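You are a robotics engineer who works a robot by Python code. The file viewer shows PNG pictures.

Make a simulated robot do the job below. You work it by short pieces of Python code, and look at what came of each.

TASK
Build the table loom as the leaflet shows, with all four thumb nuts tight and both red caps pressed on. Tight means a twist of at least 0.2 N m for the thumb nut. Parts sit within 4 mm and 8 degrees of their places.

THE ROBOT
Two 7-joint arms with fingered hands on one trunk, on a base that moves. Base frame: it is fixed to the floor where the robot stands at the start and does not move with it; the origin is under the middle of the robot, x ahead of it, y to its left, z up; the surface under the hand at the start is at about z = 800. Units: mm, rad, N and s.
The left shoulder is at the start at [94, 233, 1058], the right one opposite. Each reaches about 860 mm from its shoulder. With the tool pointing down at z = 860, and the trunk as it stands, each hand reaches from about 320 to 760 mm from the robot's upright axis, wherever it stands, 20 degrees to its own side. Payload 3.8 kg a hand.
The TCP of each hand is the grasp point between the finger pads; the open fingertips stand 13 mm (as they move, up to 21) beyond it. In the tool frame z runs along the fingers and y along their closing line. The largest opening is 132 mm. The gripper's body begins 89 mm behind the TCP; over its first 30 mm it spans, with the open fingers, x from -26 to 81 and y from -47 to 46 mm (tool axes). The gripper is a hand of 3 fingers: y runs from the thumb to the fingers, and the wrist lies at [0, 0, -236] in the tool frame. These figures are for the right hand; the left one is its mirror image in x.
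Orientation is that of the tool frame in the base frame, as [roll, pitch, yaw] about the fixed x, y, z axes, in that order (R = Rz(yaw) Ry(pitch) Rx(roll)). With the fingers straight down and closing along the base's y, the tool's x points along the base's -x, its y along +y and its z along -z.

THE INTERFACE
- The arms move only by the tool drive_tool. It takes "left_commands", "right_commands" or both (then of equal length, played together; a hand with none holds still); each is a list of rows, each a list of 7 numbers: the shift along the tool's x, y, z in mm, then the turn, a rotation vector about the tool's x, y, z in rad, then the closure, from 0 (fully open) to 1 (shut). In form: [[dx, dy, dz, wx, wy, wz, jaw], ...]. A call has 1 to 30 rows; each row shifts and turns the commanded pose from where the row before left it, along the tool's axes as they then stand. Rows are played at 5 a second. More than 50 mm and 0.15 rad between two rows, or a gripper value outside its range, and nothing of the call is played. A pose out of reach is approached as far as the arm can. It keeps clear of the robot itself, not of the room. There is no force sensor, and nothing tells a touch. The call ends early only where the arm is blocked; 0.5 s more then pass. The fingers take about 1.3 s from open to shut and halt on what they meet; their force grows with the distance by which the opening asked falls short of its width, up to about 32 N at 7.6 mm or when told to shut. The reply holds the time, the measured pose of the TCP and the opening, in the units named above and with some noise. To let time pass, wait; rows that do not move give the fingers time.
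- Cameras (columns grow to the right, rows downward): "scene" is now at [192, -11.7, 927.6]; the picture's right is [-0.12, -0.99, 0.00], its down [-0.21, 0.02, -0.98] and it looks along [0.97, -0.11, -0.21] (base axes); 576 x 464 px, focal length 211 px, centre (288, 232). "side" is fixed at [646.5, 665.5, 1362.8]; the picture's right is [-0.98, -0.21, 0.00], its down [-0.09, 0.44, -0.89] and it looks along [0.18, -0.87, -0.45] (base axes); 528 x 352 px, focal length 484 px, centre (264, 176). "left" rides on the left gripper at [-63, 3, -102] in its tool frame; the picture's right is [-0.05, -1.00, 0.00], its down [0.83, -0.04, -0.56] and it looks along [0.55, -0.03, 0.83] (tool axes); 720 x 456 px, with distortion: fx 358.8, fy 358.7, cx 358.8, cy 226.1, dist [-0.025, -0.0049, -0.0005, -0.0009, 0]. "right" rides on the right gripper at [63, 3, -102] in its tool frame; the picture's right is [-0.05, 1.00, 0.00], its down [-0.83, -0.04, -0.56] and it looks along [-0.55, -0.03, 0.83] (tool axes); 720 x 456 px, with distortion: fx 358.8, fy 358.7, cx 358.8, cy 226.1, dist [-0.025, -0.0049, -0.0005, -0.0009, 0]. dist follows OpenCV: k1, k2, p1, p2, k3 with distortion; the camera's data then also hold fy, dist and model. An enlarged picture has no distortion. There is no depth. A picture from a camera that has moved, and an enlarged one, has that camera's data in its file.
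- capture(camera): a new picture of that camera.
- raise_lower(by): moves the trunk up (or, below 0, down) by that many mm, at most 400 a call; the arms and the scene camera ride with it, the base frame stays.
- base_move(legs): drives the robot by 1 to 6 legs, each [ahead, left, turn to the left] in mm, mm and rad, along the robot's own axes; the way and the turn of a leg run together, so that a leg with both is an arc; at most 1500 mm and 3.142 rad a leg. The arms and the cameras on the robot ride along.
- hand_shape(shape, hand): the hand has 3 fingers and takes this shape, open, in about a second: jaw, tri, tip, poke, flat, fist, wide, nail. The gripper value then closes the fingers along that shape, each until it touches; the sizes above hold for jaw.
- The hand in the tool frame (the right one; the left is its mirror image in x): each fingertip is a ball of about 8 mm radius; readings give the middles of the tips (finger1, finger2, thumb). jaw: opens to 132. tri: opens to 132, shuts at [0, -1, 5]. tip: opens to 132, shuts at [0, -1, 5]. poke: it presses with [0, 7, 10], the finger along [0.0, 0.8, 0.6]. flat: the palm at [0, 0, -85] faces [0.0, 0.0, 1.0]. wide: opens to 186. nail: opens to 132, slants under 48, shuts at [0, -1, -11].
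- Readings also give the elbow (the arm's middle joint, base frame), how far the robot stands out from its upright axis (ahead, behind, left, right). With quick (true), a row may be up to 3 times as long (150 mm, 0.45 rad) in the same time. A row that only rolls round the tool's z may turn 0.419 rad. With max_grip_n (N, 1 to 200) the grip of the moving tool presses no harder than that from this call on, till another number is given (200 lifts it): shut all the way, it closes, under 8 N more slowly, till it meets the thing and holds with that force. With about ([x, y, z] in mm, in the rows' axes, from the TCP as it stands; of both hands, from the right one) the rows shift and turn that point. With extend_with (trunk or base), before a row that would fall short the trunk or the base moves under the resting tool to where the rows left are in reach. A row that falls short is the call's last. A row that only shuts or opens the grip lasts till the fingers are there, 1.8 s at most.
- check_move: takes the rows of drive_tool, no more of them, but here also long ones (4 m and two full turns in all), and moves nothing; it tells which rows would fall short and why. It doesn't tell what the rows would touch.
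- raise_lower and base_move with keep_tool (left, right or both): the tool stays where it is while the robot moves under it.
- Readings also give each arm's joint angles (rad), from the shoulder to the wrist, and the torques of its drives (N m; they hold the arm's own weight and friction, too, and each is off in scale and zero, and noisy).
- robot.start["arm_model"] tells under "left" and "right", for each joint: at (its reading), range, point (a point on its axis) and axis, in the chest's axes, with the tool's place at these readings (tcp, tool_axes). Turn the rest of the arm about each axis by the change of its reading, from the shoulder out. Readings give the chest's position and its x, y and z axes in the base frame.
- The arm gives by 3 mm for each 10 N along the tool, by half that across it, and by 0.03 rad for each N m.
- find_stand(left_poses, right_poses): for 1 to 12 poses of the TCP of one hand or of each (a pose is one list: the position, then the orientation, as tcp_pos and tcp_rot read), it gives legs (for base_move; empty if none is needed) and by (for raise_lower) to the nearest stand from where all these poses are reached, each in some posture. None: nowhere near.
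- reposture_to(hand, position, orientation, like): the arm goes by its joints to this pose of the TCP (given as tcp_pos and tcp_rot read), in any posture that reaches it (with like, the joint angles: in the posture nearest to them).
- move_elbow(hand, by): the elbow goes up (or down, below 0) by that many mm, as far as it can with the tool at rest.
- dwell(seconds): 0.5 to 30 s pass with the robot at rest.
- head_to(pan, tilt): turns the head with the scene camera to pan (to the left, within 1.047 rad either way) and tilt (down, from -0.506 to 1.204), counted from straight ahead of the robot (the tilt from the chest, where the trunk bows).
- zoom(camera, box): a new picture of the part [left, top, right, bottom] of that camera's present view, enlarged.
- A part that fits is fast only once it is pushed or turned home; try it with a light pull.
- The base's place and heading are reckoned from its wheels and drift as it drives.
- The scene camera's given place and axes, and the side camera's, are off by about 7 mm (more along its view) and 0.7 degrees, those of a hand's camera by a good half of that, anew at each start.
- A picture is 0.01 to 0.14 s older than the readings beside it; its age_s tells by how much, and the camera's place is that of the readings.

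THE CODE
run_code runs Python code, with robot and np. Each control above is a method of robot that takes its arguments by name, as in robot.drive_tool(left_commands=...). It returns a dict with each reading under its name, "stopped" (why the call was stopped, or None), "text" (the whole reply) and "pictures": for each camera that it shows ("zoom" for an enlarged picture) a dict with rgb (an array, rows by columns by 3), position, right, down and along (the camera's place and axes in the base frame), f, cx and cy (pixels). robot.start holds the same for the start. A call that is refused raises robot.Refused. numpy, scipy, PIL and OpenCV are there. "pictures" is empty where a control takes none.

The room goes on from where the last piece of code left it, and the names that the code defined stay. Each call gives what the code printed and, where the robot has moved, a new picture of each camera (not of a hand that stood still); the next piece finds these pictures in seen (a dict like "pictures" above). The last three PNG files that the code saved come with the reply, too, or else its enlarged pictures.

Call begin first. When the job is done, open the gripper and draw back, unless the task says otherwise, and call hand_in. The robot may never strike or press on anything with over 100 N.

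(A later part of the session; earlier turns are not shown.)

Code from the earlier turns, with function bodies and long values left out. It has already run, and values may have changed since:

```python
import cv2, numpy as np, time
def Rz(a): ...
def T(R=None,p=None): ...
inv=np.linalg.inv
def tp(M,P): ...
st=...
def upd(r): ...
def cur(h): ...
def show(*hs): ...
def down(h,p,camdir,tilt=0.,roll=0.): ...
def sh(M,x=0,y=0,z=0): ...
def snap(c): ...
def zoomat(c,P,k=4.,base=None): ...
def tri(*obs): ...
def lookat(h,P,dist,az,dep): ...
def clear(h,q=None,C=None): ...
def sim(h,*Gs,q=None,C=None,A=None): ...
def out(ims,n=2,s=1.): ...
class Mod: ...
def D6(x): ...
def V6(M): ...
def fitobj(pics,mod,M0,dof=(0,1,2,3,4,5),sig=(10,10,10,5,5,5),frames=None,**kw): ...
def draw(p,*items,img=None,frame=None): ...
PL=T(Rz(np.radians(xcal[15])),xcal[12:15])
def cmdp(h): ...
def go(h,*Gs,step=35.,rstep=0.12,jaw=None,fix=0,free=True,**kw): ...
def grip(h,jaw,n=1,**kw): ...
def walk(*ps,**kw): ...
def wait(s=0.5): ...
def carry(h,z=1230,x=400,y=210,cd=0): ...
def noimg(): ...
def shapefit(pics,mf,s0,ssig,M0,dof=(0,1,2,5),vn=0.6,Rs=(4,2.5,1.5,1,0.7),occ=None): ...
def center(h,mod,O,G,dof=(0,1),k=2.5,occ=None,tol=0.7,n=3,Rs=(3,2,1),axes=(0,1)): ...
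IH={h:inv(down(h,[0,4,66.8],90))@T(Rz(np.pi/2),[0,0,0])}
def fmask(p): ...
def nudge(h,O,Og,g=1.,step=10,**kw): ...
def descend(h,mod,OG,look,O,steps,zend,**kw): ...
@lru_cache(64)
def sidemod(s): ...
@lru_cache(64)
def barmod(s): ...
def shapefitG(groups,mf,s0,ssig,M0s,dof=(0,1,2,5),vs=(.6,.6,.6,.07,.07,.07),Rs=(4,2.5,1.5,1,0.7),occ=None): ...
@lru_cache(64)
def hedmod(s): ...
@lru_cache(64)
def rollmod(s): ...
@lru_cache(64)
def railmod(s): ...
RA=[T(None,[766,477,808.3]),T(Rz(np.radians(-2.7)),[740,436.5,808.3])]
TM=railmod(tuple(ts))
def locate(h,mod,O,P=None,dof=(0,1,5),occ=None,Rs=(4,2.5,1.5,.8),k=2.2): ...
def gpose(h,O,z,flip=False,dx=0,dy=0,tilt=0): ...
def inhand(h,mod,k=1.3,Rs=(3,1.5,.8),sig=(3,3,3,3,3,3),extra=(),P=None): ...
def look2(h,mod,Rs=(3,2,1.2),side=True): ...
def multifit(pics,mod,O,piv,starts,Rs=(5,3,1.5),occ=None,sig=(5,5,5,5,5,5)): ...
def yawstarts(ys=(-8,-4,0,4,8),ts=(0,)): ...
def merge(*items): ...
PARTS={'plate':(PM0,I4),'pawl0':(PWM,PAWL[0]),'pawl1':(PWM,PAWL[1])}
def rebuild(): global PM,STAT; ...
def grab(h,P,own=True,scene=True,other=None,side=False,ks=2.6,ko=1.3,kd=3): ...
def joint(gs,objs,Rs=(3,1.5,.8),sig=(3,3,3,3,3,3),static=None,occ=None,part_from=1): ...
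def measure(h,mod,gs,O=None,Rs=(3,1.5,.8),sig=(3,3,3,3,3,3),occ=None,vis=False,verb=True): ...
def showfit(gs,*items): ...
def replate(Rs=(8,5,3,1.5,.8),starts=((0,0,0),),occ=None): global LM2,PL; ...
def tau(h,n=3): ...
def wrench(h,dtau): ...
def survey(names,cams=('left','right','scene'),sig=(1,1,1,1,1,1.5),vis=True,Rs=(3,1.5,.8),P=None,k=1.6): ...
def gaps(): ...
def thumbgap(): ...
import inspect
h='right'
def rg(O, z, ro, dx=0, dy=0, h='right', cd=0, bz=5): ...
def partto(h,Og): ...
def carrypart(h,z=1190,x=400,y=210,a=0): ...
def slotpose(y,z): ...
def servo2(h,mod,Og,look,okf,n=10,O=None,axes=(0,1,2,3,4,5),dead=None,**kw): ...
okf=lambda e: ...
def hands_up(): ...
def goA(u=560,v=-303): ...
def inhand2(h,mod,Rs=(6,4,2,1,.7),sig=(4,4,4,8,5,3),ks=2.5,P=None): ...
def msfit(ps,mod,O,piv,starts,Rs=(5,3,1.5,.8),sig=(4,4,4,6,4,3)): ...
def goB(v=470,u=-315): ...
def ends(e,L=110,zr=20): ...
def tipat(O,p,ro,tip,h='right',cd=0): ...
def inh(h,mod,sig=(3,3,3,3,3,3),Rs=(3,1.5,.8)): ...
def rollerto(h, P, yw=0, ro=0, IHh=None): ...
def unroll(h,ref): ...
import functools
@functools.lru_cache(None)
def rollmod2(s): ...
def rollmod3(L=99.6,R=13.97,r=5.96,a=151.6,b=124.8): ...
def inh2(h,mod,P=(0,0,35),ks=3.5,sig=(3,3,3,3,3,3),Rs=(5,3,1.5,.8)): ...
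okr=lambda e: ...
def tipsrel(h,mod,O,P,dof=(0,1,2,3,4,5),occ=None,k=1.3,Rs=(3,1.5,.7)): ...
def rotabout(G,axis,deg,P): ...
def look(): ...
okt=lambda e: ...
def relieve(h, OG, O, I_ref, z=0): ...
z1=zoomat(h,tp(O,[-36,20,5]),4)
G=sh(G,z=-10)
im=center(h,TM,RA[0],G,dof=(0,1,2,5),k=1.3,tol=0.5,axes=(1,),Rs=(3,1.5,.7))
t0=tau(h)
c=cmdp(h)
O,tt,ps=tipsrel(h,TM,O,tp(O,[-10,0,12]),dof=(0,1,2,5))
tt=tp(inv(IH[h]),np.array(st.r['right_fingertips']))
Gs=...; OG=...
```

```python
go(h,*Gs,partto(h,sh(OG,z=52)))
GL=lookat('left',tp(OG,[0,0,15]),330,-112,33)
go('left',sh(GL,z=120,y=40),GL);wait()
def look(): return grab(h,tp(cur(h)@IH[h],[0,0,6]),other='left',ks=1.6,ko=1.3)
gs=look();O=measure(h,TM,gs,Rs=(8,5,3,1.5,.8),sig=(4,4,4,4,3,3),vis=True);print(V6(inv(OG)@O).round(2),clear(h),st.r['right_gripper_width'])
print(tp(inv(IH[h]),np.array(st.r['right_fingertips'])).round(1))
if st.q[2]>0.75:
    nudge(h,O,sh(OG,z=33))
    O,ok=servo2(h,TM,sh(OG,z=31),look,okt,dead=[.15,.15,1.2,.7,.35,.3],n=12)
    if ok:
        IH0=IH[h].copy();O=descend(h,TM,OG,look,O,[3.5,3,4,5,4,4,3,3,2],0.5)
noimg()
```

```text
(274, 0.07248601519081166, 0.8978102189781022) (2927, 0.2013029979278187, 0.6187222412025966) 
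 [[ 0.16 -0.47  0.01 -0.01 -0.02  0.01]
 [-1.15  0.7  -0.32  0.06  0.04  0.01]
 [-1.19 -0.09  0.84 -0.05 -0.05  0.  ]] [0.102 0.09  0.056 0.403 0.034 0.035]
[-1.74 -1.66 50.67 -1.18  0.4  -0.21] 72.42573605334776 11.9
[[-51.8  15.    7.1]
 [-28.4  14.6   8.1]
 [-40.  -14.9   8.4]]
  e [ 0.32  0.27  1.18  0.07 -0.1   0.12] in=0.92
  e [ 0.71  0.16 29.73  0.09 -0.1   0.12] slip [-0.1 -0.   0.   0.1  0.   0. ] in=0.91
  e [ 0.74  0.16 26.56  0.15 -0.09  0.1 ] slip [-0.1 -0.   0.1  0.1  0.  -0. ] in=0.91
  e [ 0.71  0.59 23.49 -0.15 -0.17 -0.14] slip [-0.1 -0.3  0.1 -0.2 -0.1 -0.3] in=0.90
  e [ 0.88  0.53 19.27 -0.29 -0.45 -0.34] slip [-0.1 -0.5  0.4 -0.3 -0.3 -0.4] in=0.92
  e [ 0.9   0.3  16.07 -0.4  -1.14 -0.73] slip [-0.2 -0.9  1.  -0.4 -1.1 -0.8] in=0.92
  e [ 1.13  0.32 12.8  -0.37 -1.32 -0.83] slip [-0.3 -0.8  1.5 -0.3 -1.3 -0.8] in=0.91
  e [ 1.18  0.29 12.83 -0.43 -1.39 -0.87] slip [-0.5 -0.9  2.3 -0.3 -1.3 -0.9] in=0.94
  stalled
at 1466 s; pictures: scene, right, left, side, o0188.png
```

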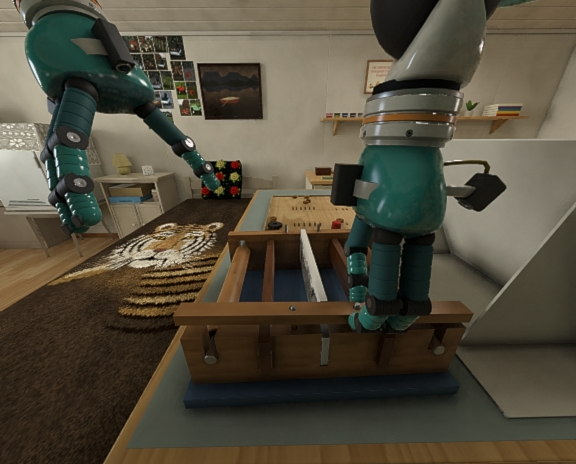

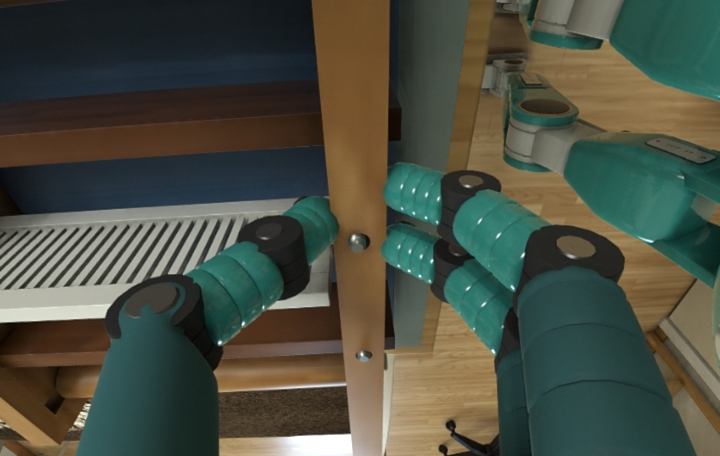

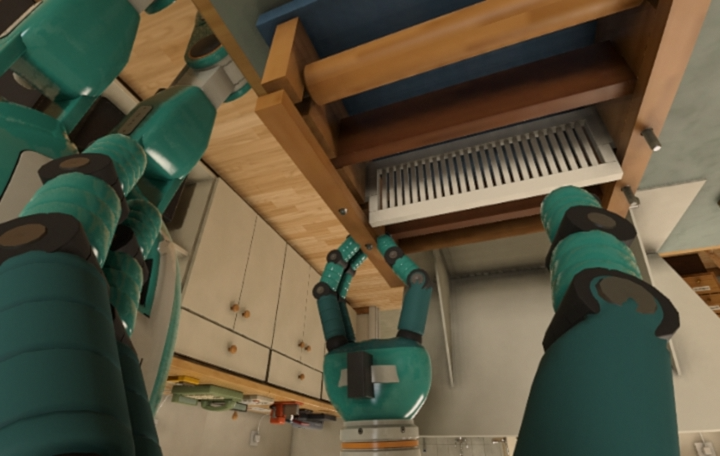

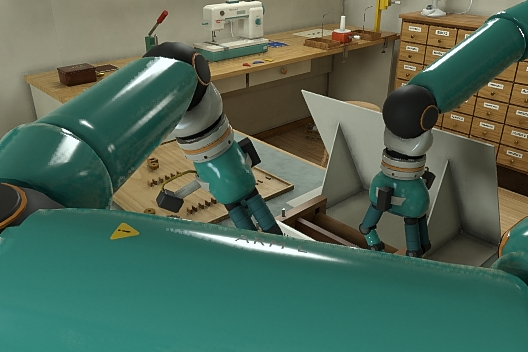

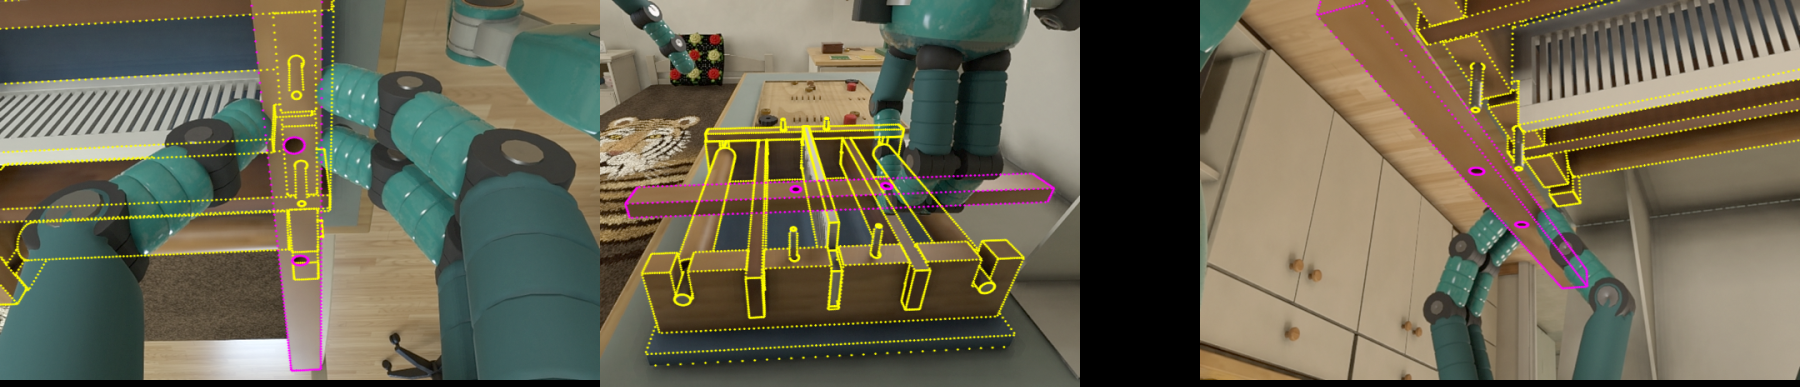

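```python
go(h,OG@T(Rz(np.radians(-0.4)),[-1.2,-0.2,3.2])@inv(OG)@cmdp(h),free=False);wait();O=measure(h,TM,look(),verb=False);print(V6(inv(OG)@O).round(2),V6(inv(IH0)@IH[h]).round(1))
O=descend(h,TM,OG,look,O,[2.5,2.5,3,3,2],0.3);noimg()
```

```text
[ 1.13  0.03 12.56 -0.52 -0.95 -1.26] [-0.1 -0.9  1.4 -0.3 -0.9 -0.8]
  e [ 1.13  0.03 12.59 -0.42 -1.08 -1.34] slip [-0.2 -1.1  2.  -0.1 -1.  -0.8] in=0.87
  stalled
at 1468 s; pictures: scene, side
```

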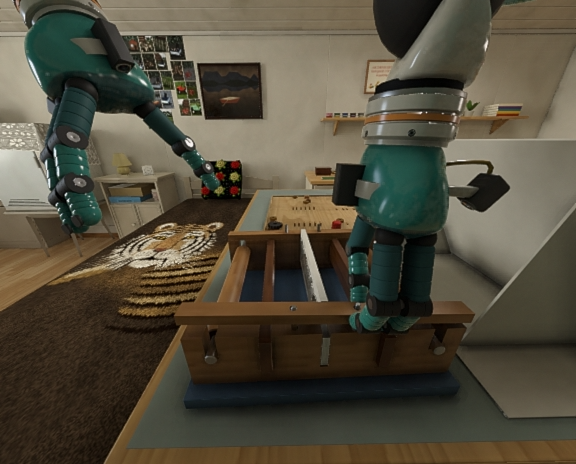

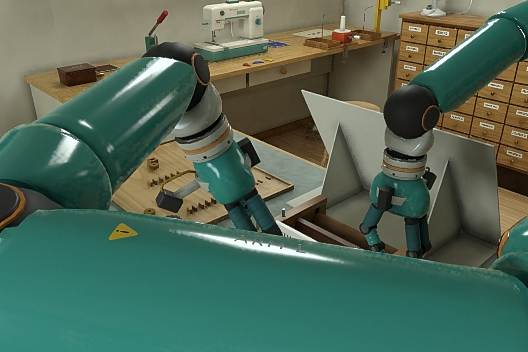

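```python
go(h,sh(cmdp(h),z=2.5),free=False);wait();O=measure(h,TM,look(),verb=False);print(V6(inv(OG)@O).round(2),V6(inv(IH0)@IH[h]).round(1))
a=zoomat(h,tp(O,[-32,0,12]),6);b=zoomat(h,tp(O,[32,0,12]),6);c=zoomat('scene',tp(O,[0,0,0]),4);d=zoomat('left',tp(O,[0,0,6]),5)
out([a.rgb,b.rgb,c.rgb,d.rgb],2);noimg()
```

```text
[ 1.18 -0.07 12.54 -0.39 -0.93 -1.41] [-0.  -1.1  1.4 -0.2 -0.9 -0.9]
at 1469 s; pictures: scene, side, o0191.png
```

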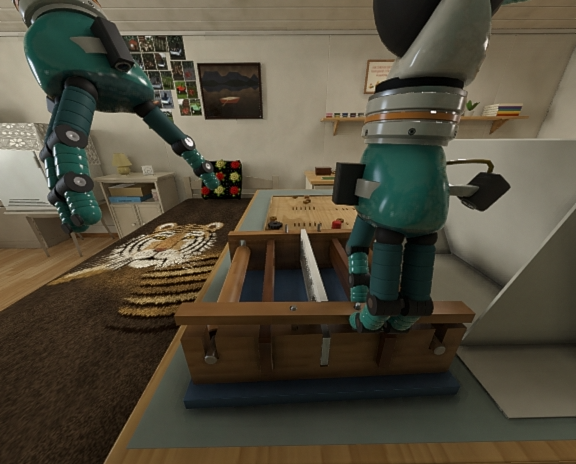

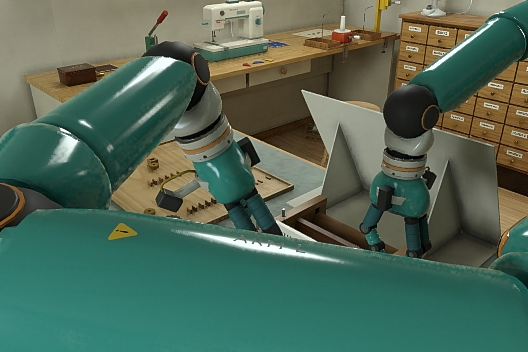

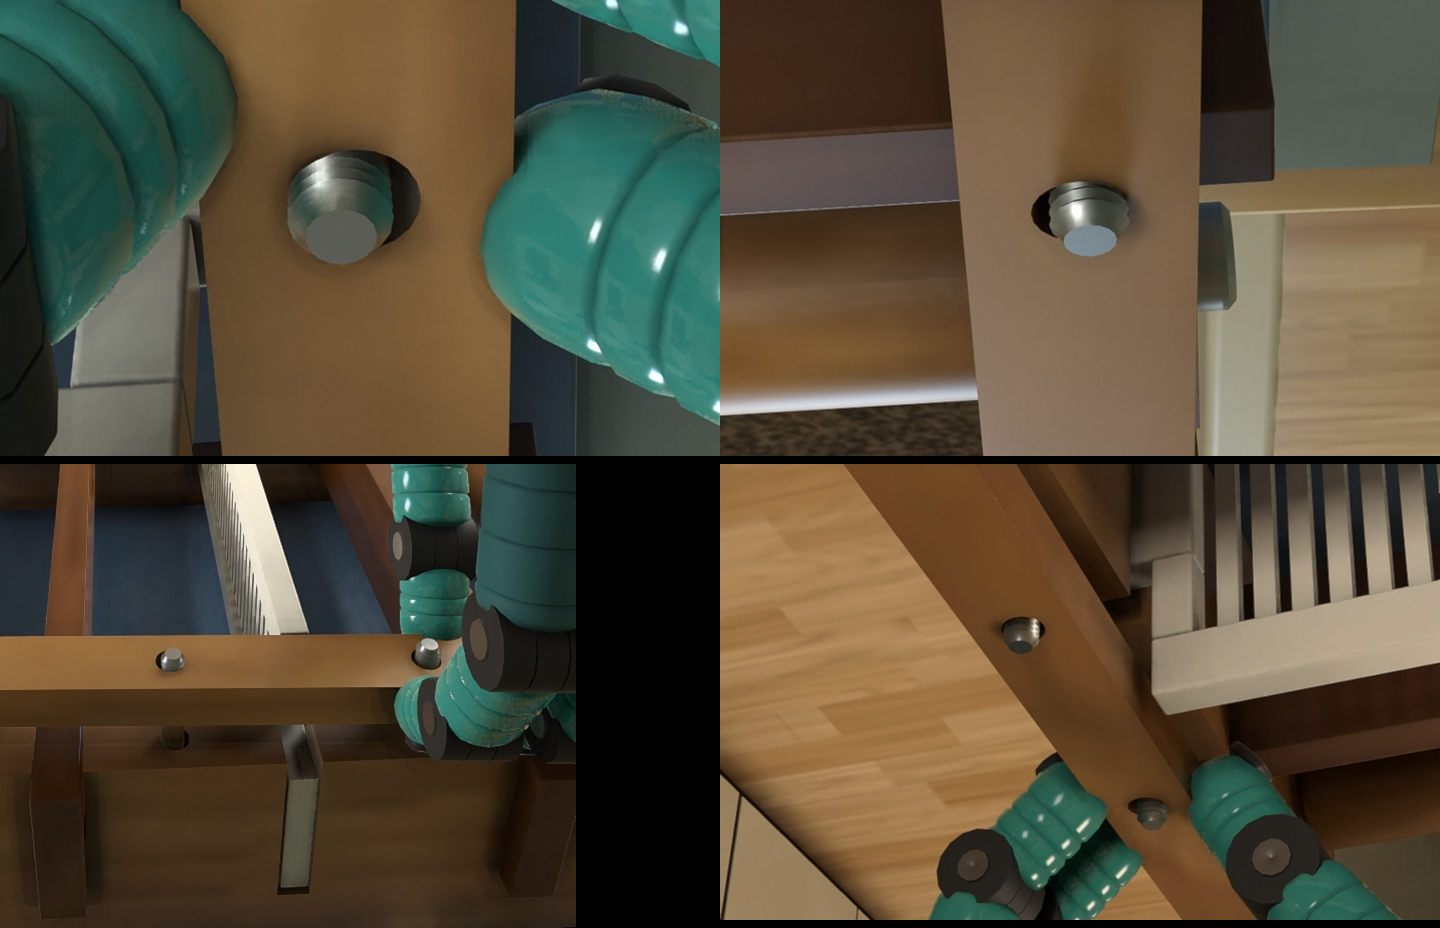

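```python
print('cur in cmd',V6(inv(cmdp(h))@cur(h)).round(2));t0=tau(h)
c0=cur(h)
grip(h,0.825);wait()
print('hand moved',V6(inv(c0)@cur(h)).round(2),np.round(wrench(h,tau(h)-t0),1))
gs=grab(h,tp(OG,[0,0,10]),other='left',ks=1.6,ko=1.3)
best=None
for z_ in (0,6,12.5):
    for g in gs:
        for p_ in g: p_.fix=None if False else getattr(p_,'fix',None)
    O_=joint(gs,[(TM,sh(OG,z=z_))],Rs=(3,1.5,.8))[0];print(z_,V6(inv(OG)@O_).round(2),st.q,st.qs)
    if best is None or st.q[0]*st.q[2]>best[0]: best=(st.q[0]*st.q[2],O_)
O=best[1];showfit(gs,(TM,O));noimg()
```

```text
cur in cmd [-0.24  1.52  0.3   0.06 -0.13  0.12]
hand moved [-0.29 -0.04 -1.39 -0.18  0.   -0.11] [-2.6  1.3 -1.8 -0.3  0.1  0. ]
0 [ 1.51  0.95  0.07  3.63 -0.23  0.07] (119, 0.43388080929417144, 0.3865546218487395) (2386, 0.2321961642578939, 0.5926236378876781)
6 [-0.65  0.98  8.92  0.7   0.92 -0.74] (171, 0.35768876155421, 0.4327485380116959) (2450, 0.22528874146084876, 0.6085714285714285)
12.5 [ 1.05 -0.18 11.95 -0.35  0.03 -1.61] (250, 0.05860437232183063, 0.912) (2511, 0.22338878727843703, 0.6049382716049383)
at 1473 s; pictures: scene, right, side, o0193.png
```

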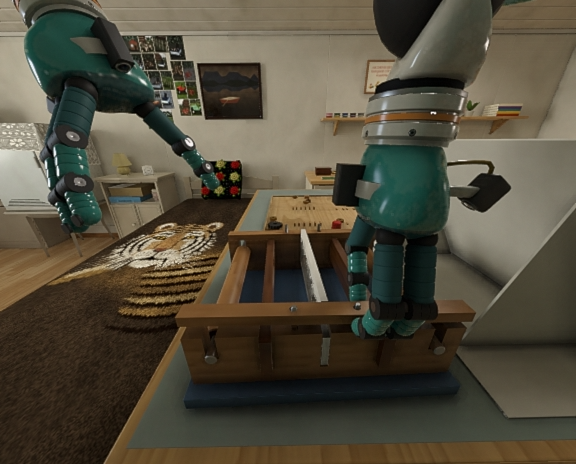

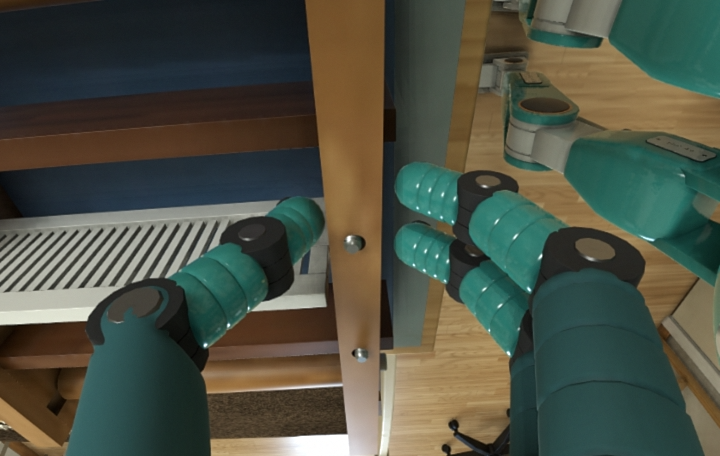

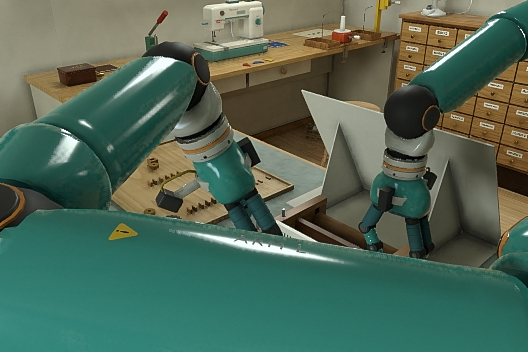

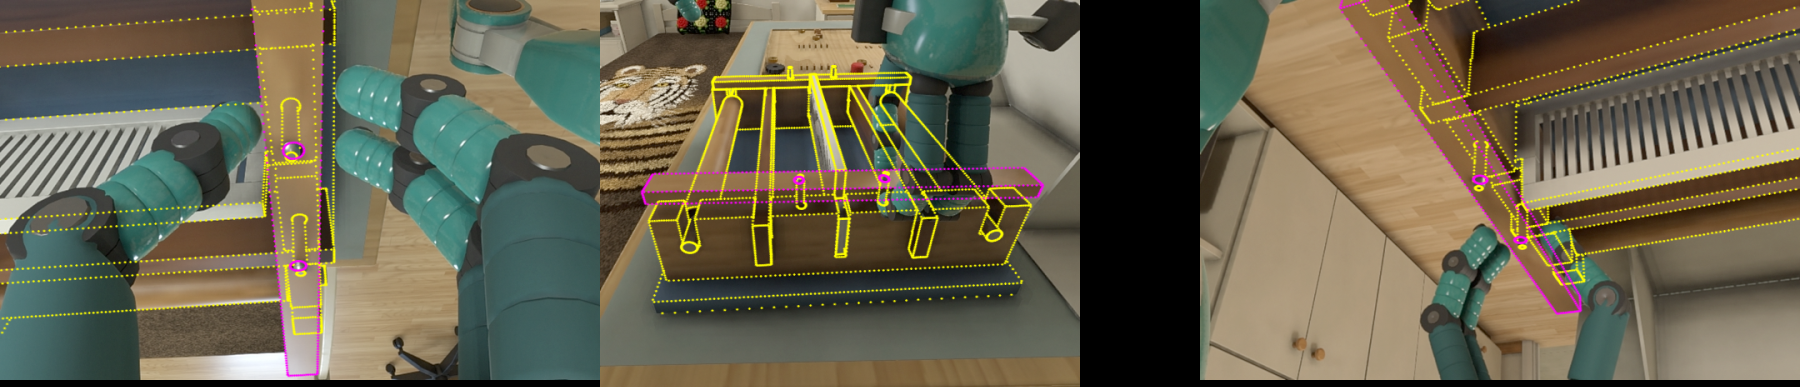

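```python
tt=tp(inv(O)@cur(h),np.array(st.r['right_fingertips']));print(tt.round(1))
G=rg(O,7.5,0,dx=-38);go(h,G,free=False,step=3);wait()
print(tp(inv(O)@cur(h),np.array(st.r['right_fingertips'])).round(1))
grip(h,1.0,max_grip_n=12);wait();IH[h]=inv(cur(h))@O
go(h,sh(cmdp(h),z=2.5),free=False);wait()
okt2=lambda e:np.hypot(e[0],abs(e[1])+abs(e[5])*.56)<.45 and abs(e[3])<1.2 and abs(e[4])<.8
O,ok=servo2(h,TM,sh(OG,z=14.5),look,okt2,dead=[.15,.15,1.2,.7,.4,.25],n=10)
if ok:
    IH0=IH[h].copy();O=descend(h,TM,OG,look,O,[3.5,3,3,3,2],0.3)
noimg()
```

```text
[[-53.7  19.5   8.1]
 [-29.1  20.6   9.1]
 [-40.5 -20.    6.4]]
[[-49.5  22.    9. ]
 [-24.9  22.4   8.6]
 [-37.4 -17.9   7.9]]
  e [ 0.78 -0.28 -0.94 -1.32  1.46 -1.39] in=0.89
  e [ 0.98 -0.13 -0.78 -0.55  0.5  -0.91] in=0.92
  e [ 1.1   0.48 -0.63 -0.4   0.03 -0.08] in=0.90
  e [-0.05 -0.53 -0.82 -0.52  0.04 -0.06] in=0.83
  e [ 0.   -0.52 -0.81 -0.56  0.05 -0.06] in=0.84
  e [-0.92  0.55 -0.93 -0.5  -0.02 -0.07] in=0.85
  e [ 0.07 -1.1  -1.17 -0.48  0.16  0.02] in=0.86
  e [-1.05 -0.12 -1.27 -0.64  0.02 -0.04] in=0.83
  e [ 0.66 -0.11 -0.1  -0.48  0.17 -0.04] in=0.88
  e [ 0.61 -0.06 -0.15 -0.51  0.17 -0.04] in=0.89
at 1487 s; pictures: scene, right, side
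```

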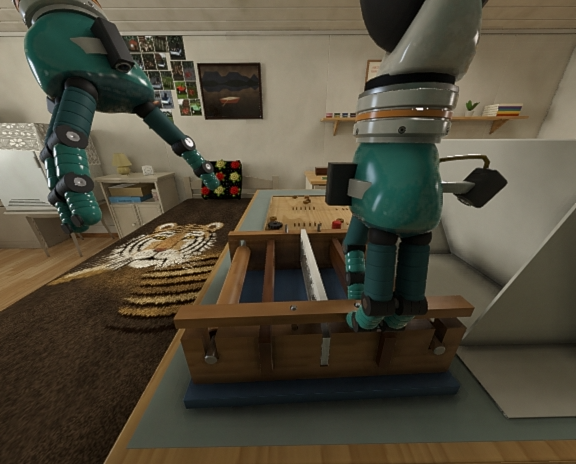

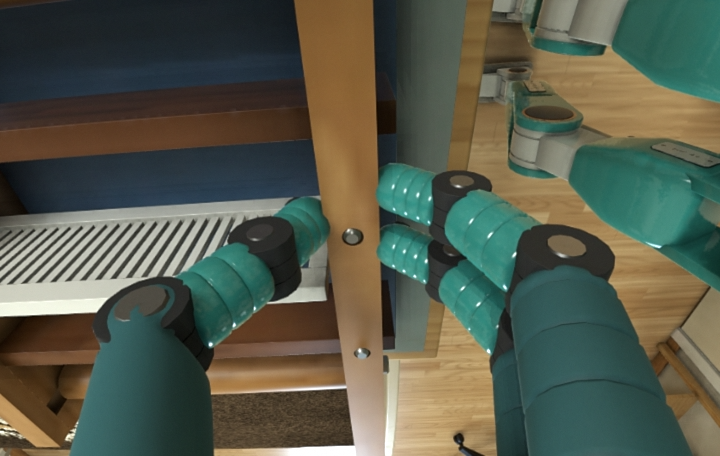

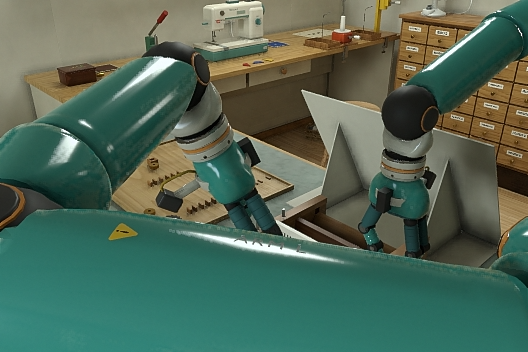

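```python
IH0=IH[h].copy()
for i in range(5):
    e=V6(inv(OG)@O)
    if e[2]<10.8: break
    Og=OG@D6(np.array([0,0,11.0 if e[2]>12.6 else e[2]-0.3,e[3],e[4],e[5]*.5]));nudge(h,O,Og,step=2);wait();O=measure(h,TM,look(),verb=False);print(V6(inv(OG)@O).round(2))
if V6(inv(OG)@O)[2]<11.4: O=descend(h,TM,OG,look,O,[3,3,3,3,2],0.3)
noimg()
```

```text
[-0.79 -0.02 12.19 -0.52  0.16 -0.05]
[ 0.67 -0.08 12.09 -0.46  0.2  -0.06]
[-0.68 -0.05 11.95 -0.45  0.15 -0.07]
[ 0.89 -0.48 11.19  0.22  0.62 -0.32]
[-0.31 -0.38 10.99  0.37  0.62 -0.32]
  e [-0.26 -0.42  7.83  0.27  0.6  -0.29] slip [-0.2 -0.3 -0.4  0.8  0.5 -0.3] in=0.86
  e [-0.48 -0.31  4.91  0.42  0.56 -0.28] slip [-0.5 -0.3 -0.3  1.   0.4 -0.2] in=0.84
  e [-0.4   0.51  2.74  0.53  0.56 -0.35] slip [-0.5 -0.4 -0.4  1.1  0.4 -0.3] in=0.86
  e [-0.09  0.36  0.02 -0.35 -0.   -0.4 ] slip [-0.2 -0.5  0.2  0.2 -0.1 -0.4] in=0.81
at 1496 s; pictures: scene, right, side
```

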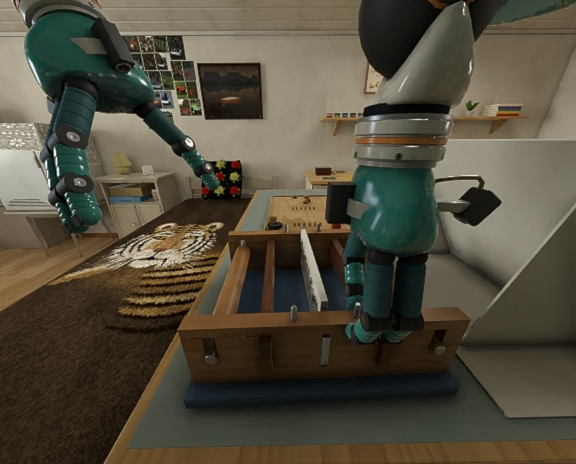

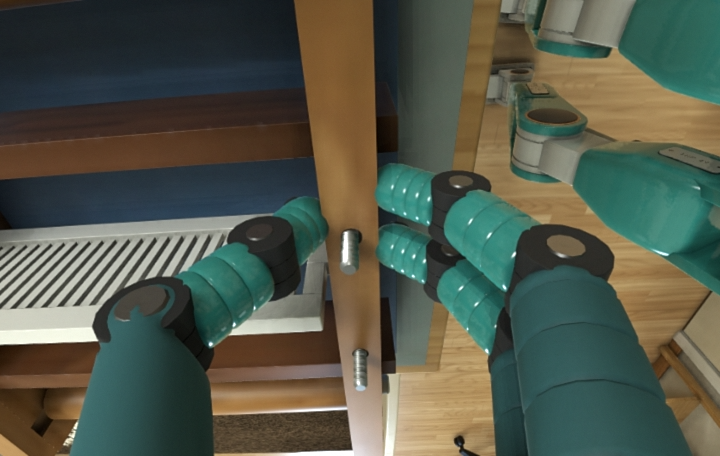

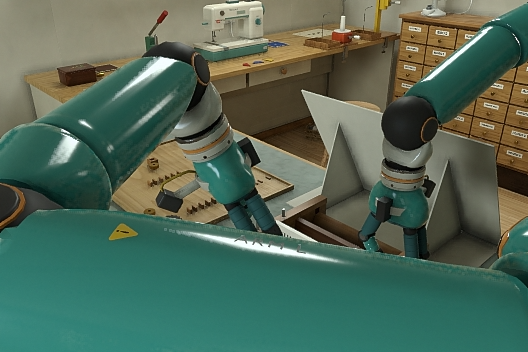

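```python
grip(h,0.81);wait()
go(h,sh(cmdp(h),z=55),free=False,step=10);wait()
gs=grab(h,tp(OG,[0,0,6]),other='left',ks=1.6,ko=1.3)
O=joint(gs,[(TM,OG)])[0];print(V6(inv(OG)@O).round(2),st.q,st.qs);showfit(gs,(TM,O))
PARTS['railN']=(TM,inv(PL)@O);rebuild()
go(h,sh(cmdp(h),z=80,y=30));go('left',sh(cmdp('left'),z=80,y=70));wait()
a=zoomat('scene',tp(PL,[-110,32,90]),6);b=zoomat('scene',tp(PL,[-110,0,60]),2)
out([a.rgb,b.rgb],2);noimg()
```

```text
[-0.13  0.28  0.07 -0.5  -0.04 -0.38] (232, 0.07074281972761963, 0.8405172413793104) (2688, 0.22533280038592465, 0.5963541666666666)
at 1503 s; pictures: scene, right, left, side, o0197.png, o0198.png
```

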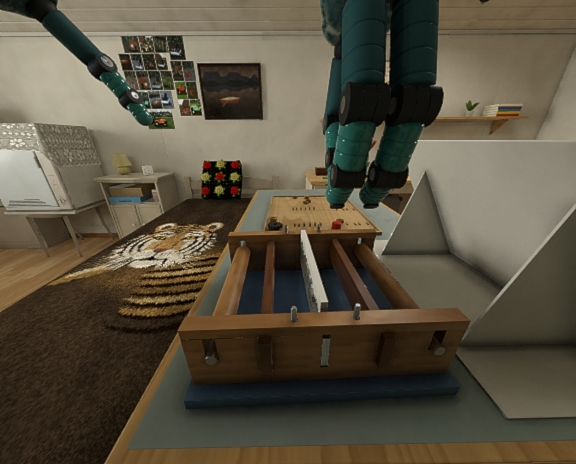

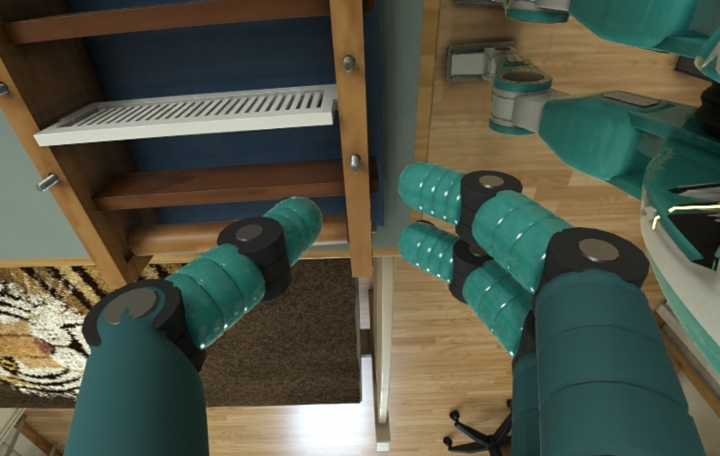

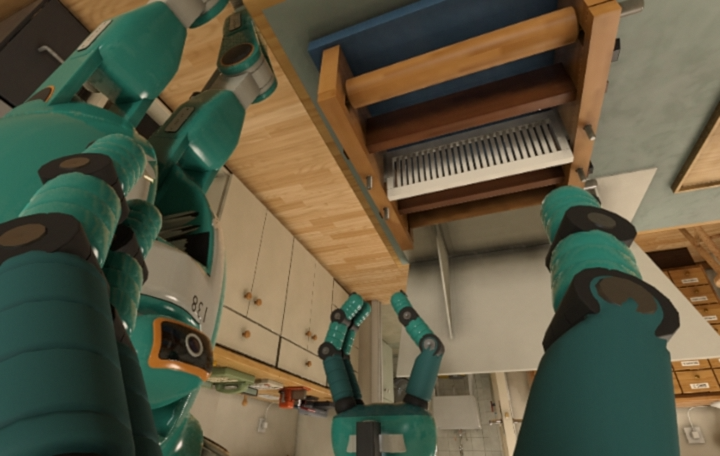

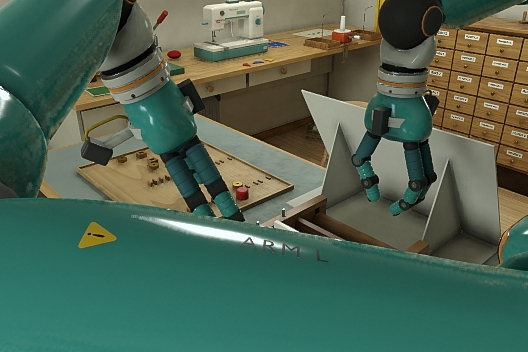

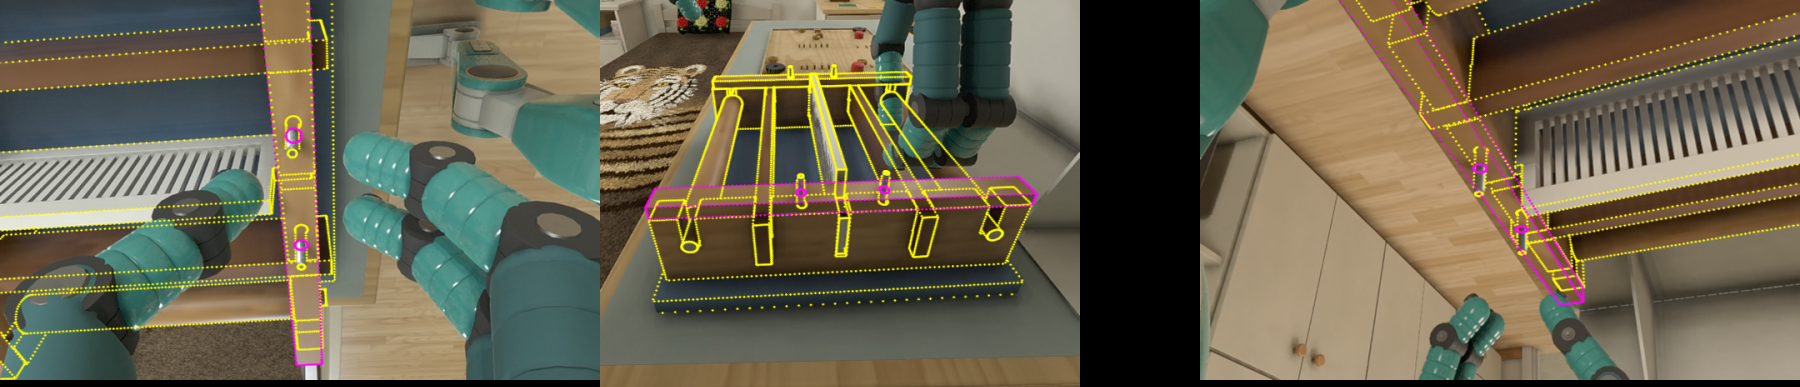

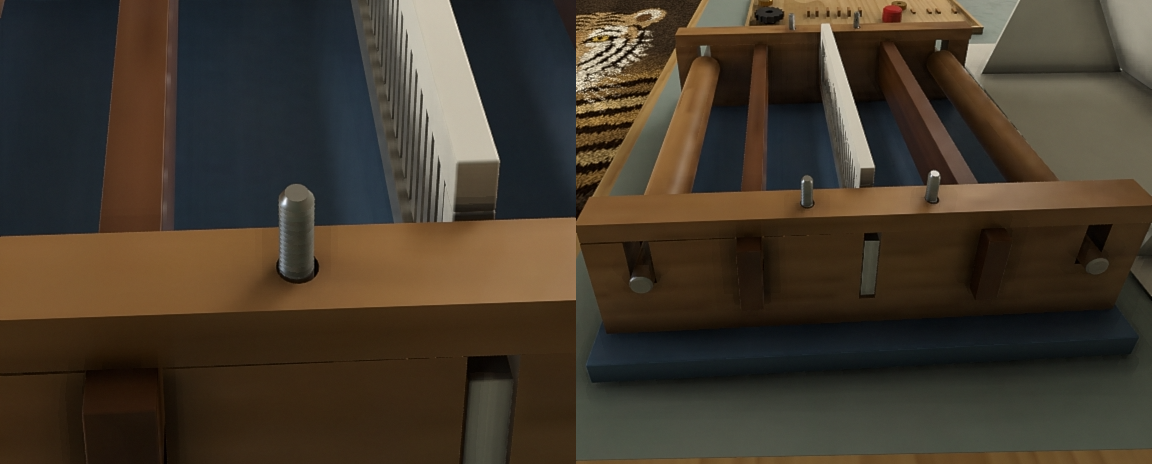

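```python
goA(560)
NV=[]
for P,az in (([555,262,815],60),([555,262,815],120)):
    G=lookat(h,P,190,az,55);print(G[:3,3].round(0),sim(h,G))
    go(h,sh(G,z=max(0,1000-G[2,3])),G,jaw=0.0);wait();NV.append([snap(h),zoomat(h,P,3)])
z_=zoomat('scene',[555,262,815],6)
out([NV[0][1].rgb,NV[1][1].rgb,z_.rgb],3);noimg()
```

```text
reloc dx 16.2 dy -11.6 da -1.26 n=581 med=0.91 in=0.18 peak 1.92
robot [ 559. -423.] 91.4 chest z 1178.9 out [449.0, 280.0, 500.0, 501.0] t 1533.5
left [ 341.9  -32.5 1230.5] x [-0.022  1.     0.005] z [ 0.     0.005 -1.   ] w 131.8 q [ 2.12  1.24 -1.29  1.7   2.12 -1.88 -0.55] elb [ 122. -205. 1359.]
right [ 761.7  -22.4 1229.5] x [ 0.023 -1.    -0.001] z [ 0.001  0.001 -1.   ] w 24.6 q [ 2.4   1.26 -1.69  1.7   2.23 -1.73 -0.68] elb [ 980. -219. 1402.]
reloc dx 1.5 dy 1.1 da 0.33 n=480 med=1.42 in=0.13 peak 1.26
robot [ 555. -308.] 89.9 chest z 1179.7 out [449.0, 280.0, 500.0, 501.0] t 1535.4
left [ 349.3   87.8 1229.5] x [0.004 1.    0.002] z [-0.003  0.002 -1.   ] w 131.8 q [ 2.12  1.24 -1.29  1.7   2.12 -1.88 -0.55] elb [ 124.  -75. 1358.]
right [ 768.6   89.  1230. ] x [-0.003 -1.    -0.002] z [ 0.001  0.002 -1.   ] w 24.6 q [ 2.4   1.26 -1.69  1.7   2.23 -1.73 -0.68] elb [ 979. -109. 1403.]
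[531. 225. 870.] [(np.float64(0.1), 24, array([ 1.85,  0.29, -1.89,  1.  ,  2.02, -1.13, -0.09]))]
[575. 223. 870.] [(np.float64(0.0), 37, array([ 1.81,  0.46, -1.82,  1.18,  1.9 , -1.11, -1.1 ]))]
at 1543 s; pictures: scene, right, left, side, o0200.png, o0201.png
```

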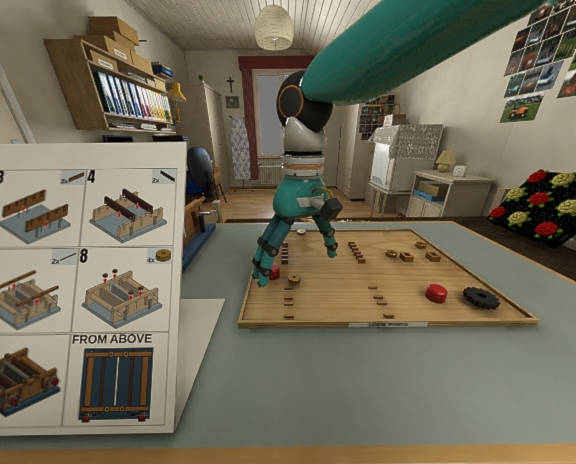

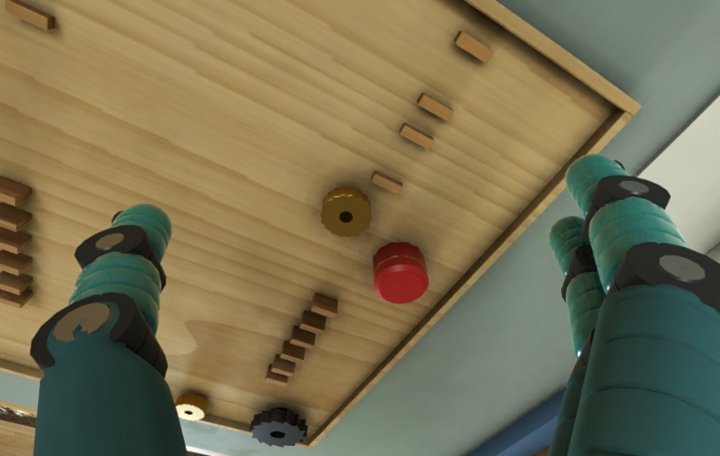

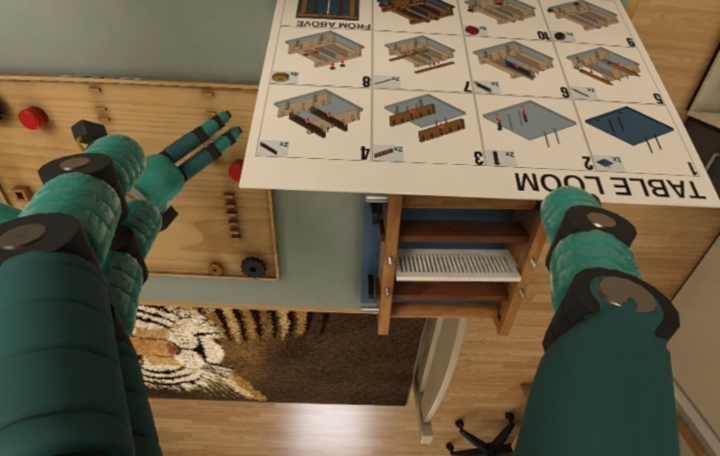

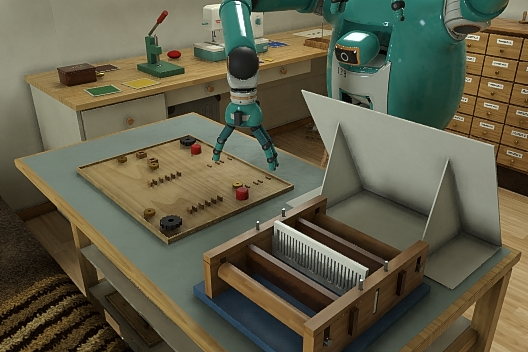

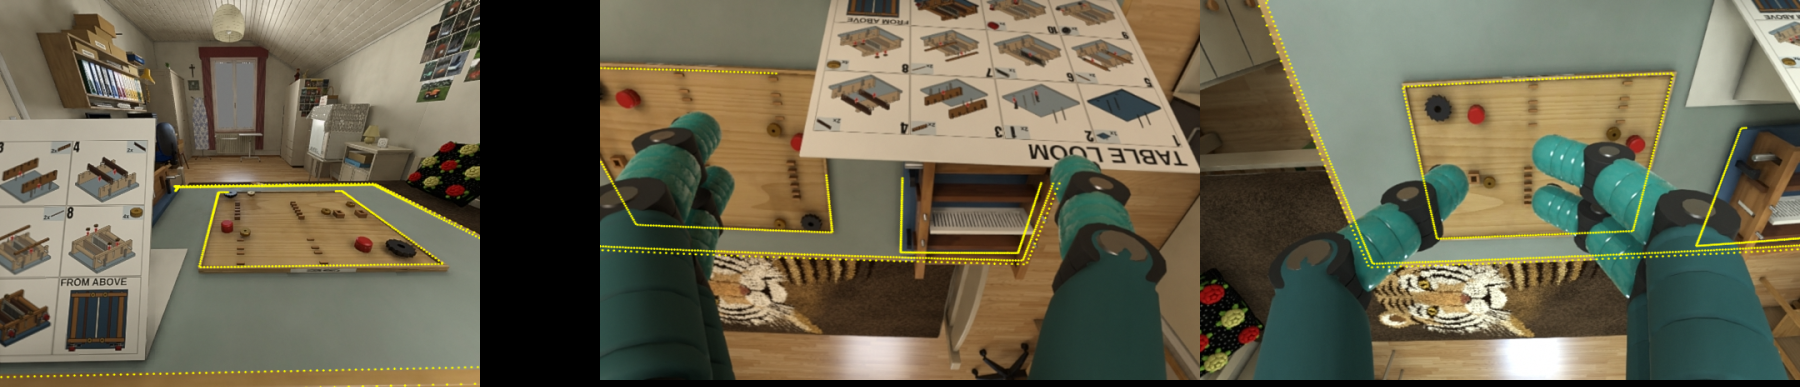

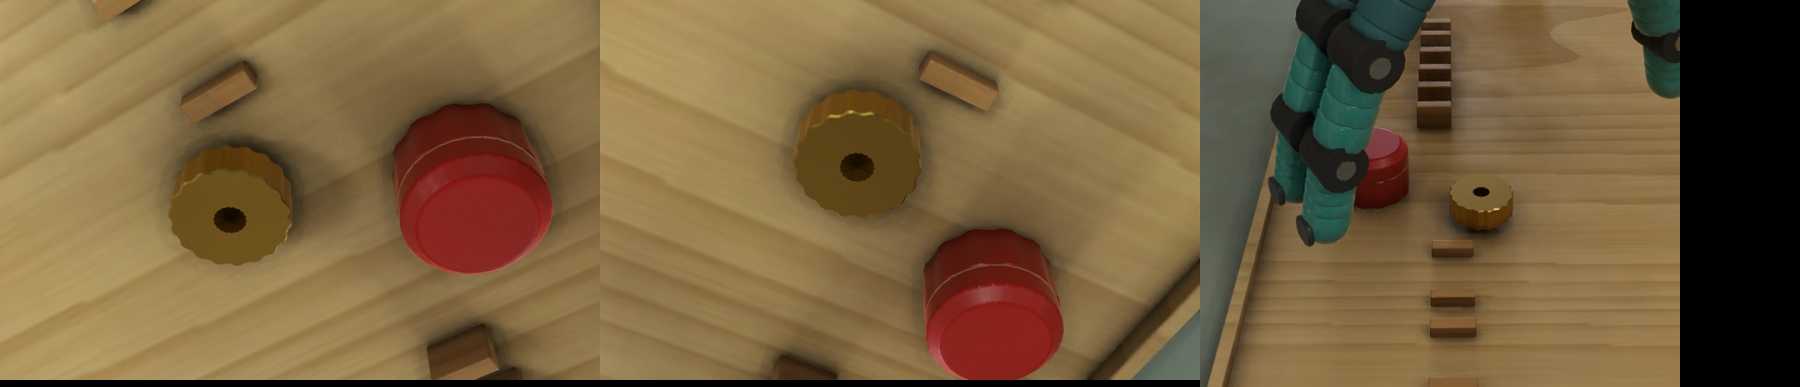

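```python
@functools.lru_cache(None)
def nutmod(s):
    R,H,r=s;m=Mod();m.cyl([0,0,0],[0,0,H],R,4);m.circ([0,0,H],[0,0,1],R,40);m.circ([0,0,0],[0,0,1],R,40);m.circ([0,0,H],[0,0,1],r,24);return m
@functools.lru_cache(None)
def capmod(s):
    R,H,r,c=s;m=Mod();m.cyl([0,0,0],[0,0,H-c],R,8);m.circ([0,0,H-c],[0,0,1],R,36);m.circ([0,0,0],[0,0,1],R,36);m.circ([0,0,H],[0,0,1],r,30);return m
pics=[NV[0][1],NV[1][1]]
P1=tri([(NV[0][1],(230*1.2,219*1.2)),(NV[1][1],(257*1.2,166*1.2))]) if False else None
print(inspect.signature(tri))
a=NV[0][1].onz(230*1.2,219*1.2,818.4);b=NV[1][1].onz(257*1.2,166*1.2,818.4);print(a,b)
res=shapefit([NV[1][1]],nutmod,np.array([12.5,10,3.2]),np.array([1,2,.5]),T(np.eye(3),[b[0],b[1],808.4]),dof=(0,1),Rs=(2,1.2,.8,.5));print(res[0],res[1][:3,3])
res0=shapefit([NV[0][1]],nutmod,np.array([12.5,10,3.2]),np.array([1,2,.5]),T(np.eye(3),[a[0],a[1],808.4]),dof=(0,1),Rs=(2,1.2,.8,.5));print(res0[0],res0[1][:3,3])
res2=shapefit([z_],nutmod,np.array([12.5,10,3.2]),np.array([1,2,.5]),res[1],dof=(0,1),Rs=(3,2,1.2,.8,.5));print(res2[0],res2[1][:3,3])
c=NV[0][1].onz(477*1.2,218*1.2,830);print(c)
rc=shapefit([NV[0][1]],capmod,np.array([14.5,22,12,2.]),np.array([1,3,1,1]),T(np.eye(3),[c[0],c[1],808.4]),dof=(0,1),Rs=(2,1.2,.8,.5));print(rc[0],rc[1][:3,3])
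out([draw(NV[1][1],(nutmod(tuple(res[0])),res[1])),draw(NV[0][1],(nutmod(tuple(res0[0])),res0[1]),(capmod(tuple(rc[0])),rc[1])),draw(z_,(nutmod(tuple(res2[0])),res2[1]))],3);noimg()
```

```text
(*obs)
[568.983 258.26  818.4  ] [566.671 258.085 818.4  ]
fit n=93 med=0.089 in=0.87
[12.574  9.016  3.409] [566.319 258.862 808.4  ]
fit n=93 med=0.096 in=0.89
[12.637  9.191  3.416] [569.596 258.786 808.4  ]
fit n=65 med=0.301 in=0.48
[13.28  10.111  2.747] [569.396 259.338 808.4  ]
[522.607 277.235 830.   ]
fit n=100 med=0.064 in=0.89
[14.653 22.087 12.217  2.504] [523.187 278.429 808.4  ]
at 1543 s; pictures: o0203.png
```

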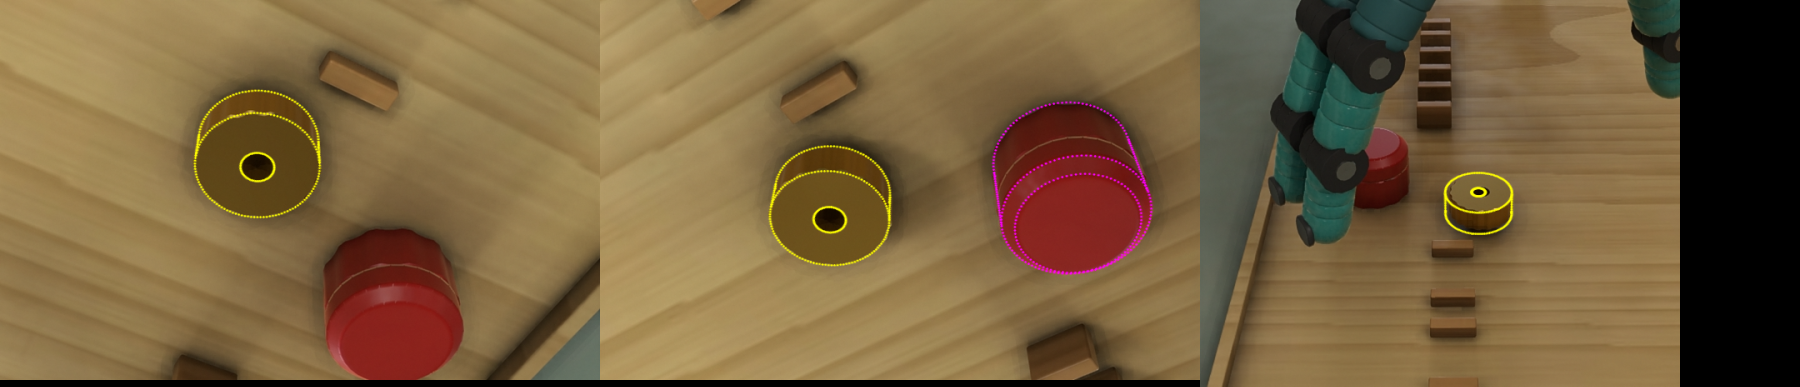

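```python
NM=nutmod((12.65,9.0,3.4));CM=capmod((14.7,22.0,12.2,2.5))
def sgo(h,*Gs,minc=25,**kw):
    s_=sim(h,*Gs)
    if max(x[0] for x in s_)>2 or min(x[1] for x in s_)<minc: raise Exception('unsafe '+str(s_))
    return go(h,*Gs,**kw)
def npose(O,z,cd,h='right',yc=1.75):
    G=down(h,tp(O,[0,0,z]),cd);return G@T(np.eye(3),[0,-yc,-5])
N=T(np.eye(3),[568,258.5,808.4])
sgo(h,down(h,[640,260,930],40),down(h,[620,260,920],-40),npose(N,50,-75),jaw=0.78);wait()
def nfit(h,N,k=3,dof=(0,1),Rs=(3,1.5,.8,.5),mod=None):
    mod=mod or NM;p=zoomat(h,tp(N,[0,0,6]),k);M=fitobj([p],mod,N,dof=dof,Rs=Rs,verb=False)
    return M,p
N,p=nfit(h,N,Rs=(7,5,3,1.5,.8));print(N[:3,3].round(1),st.q,st.r['right_fingertips']);show()
out([draw(p,(NM,N))],1);noimg()
```

```text
[566.4 253.8 808.4] (91, 0.12287968463406469, 0.8241758241758241) [[12.3, 21.7, 5.1], [-11.2, 22.3, 5.0], [0.7, -24.4, 3.8]]
robot [ 555. -307.] 89.9 chest z 1180.6 out [652.0, 280.0, 500.0, 308.0] t 1549.9
left [ 348.2   90.7 1229. ] x [0.004 1.    0.002] z [-0.003  0.002 -1.   ] w 131.8 q [ 2.12  1.24 -1.29  1.7   2.12 -1.88 -0.55] elb [ 124.  -78. 1361.]
right [567.3 255.4 862.5] x [-0.256  0.967 -0.001] z [-0.005 -0.002 -1.   ] w 29.6 q [ 1.87  0.27 -2.09  0.86  2.29 -1.09  2.04] elb [ 736.   37. 1219.]
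at 1550 s; pictures: scene, right, side, o0205.png
```

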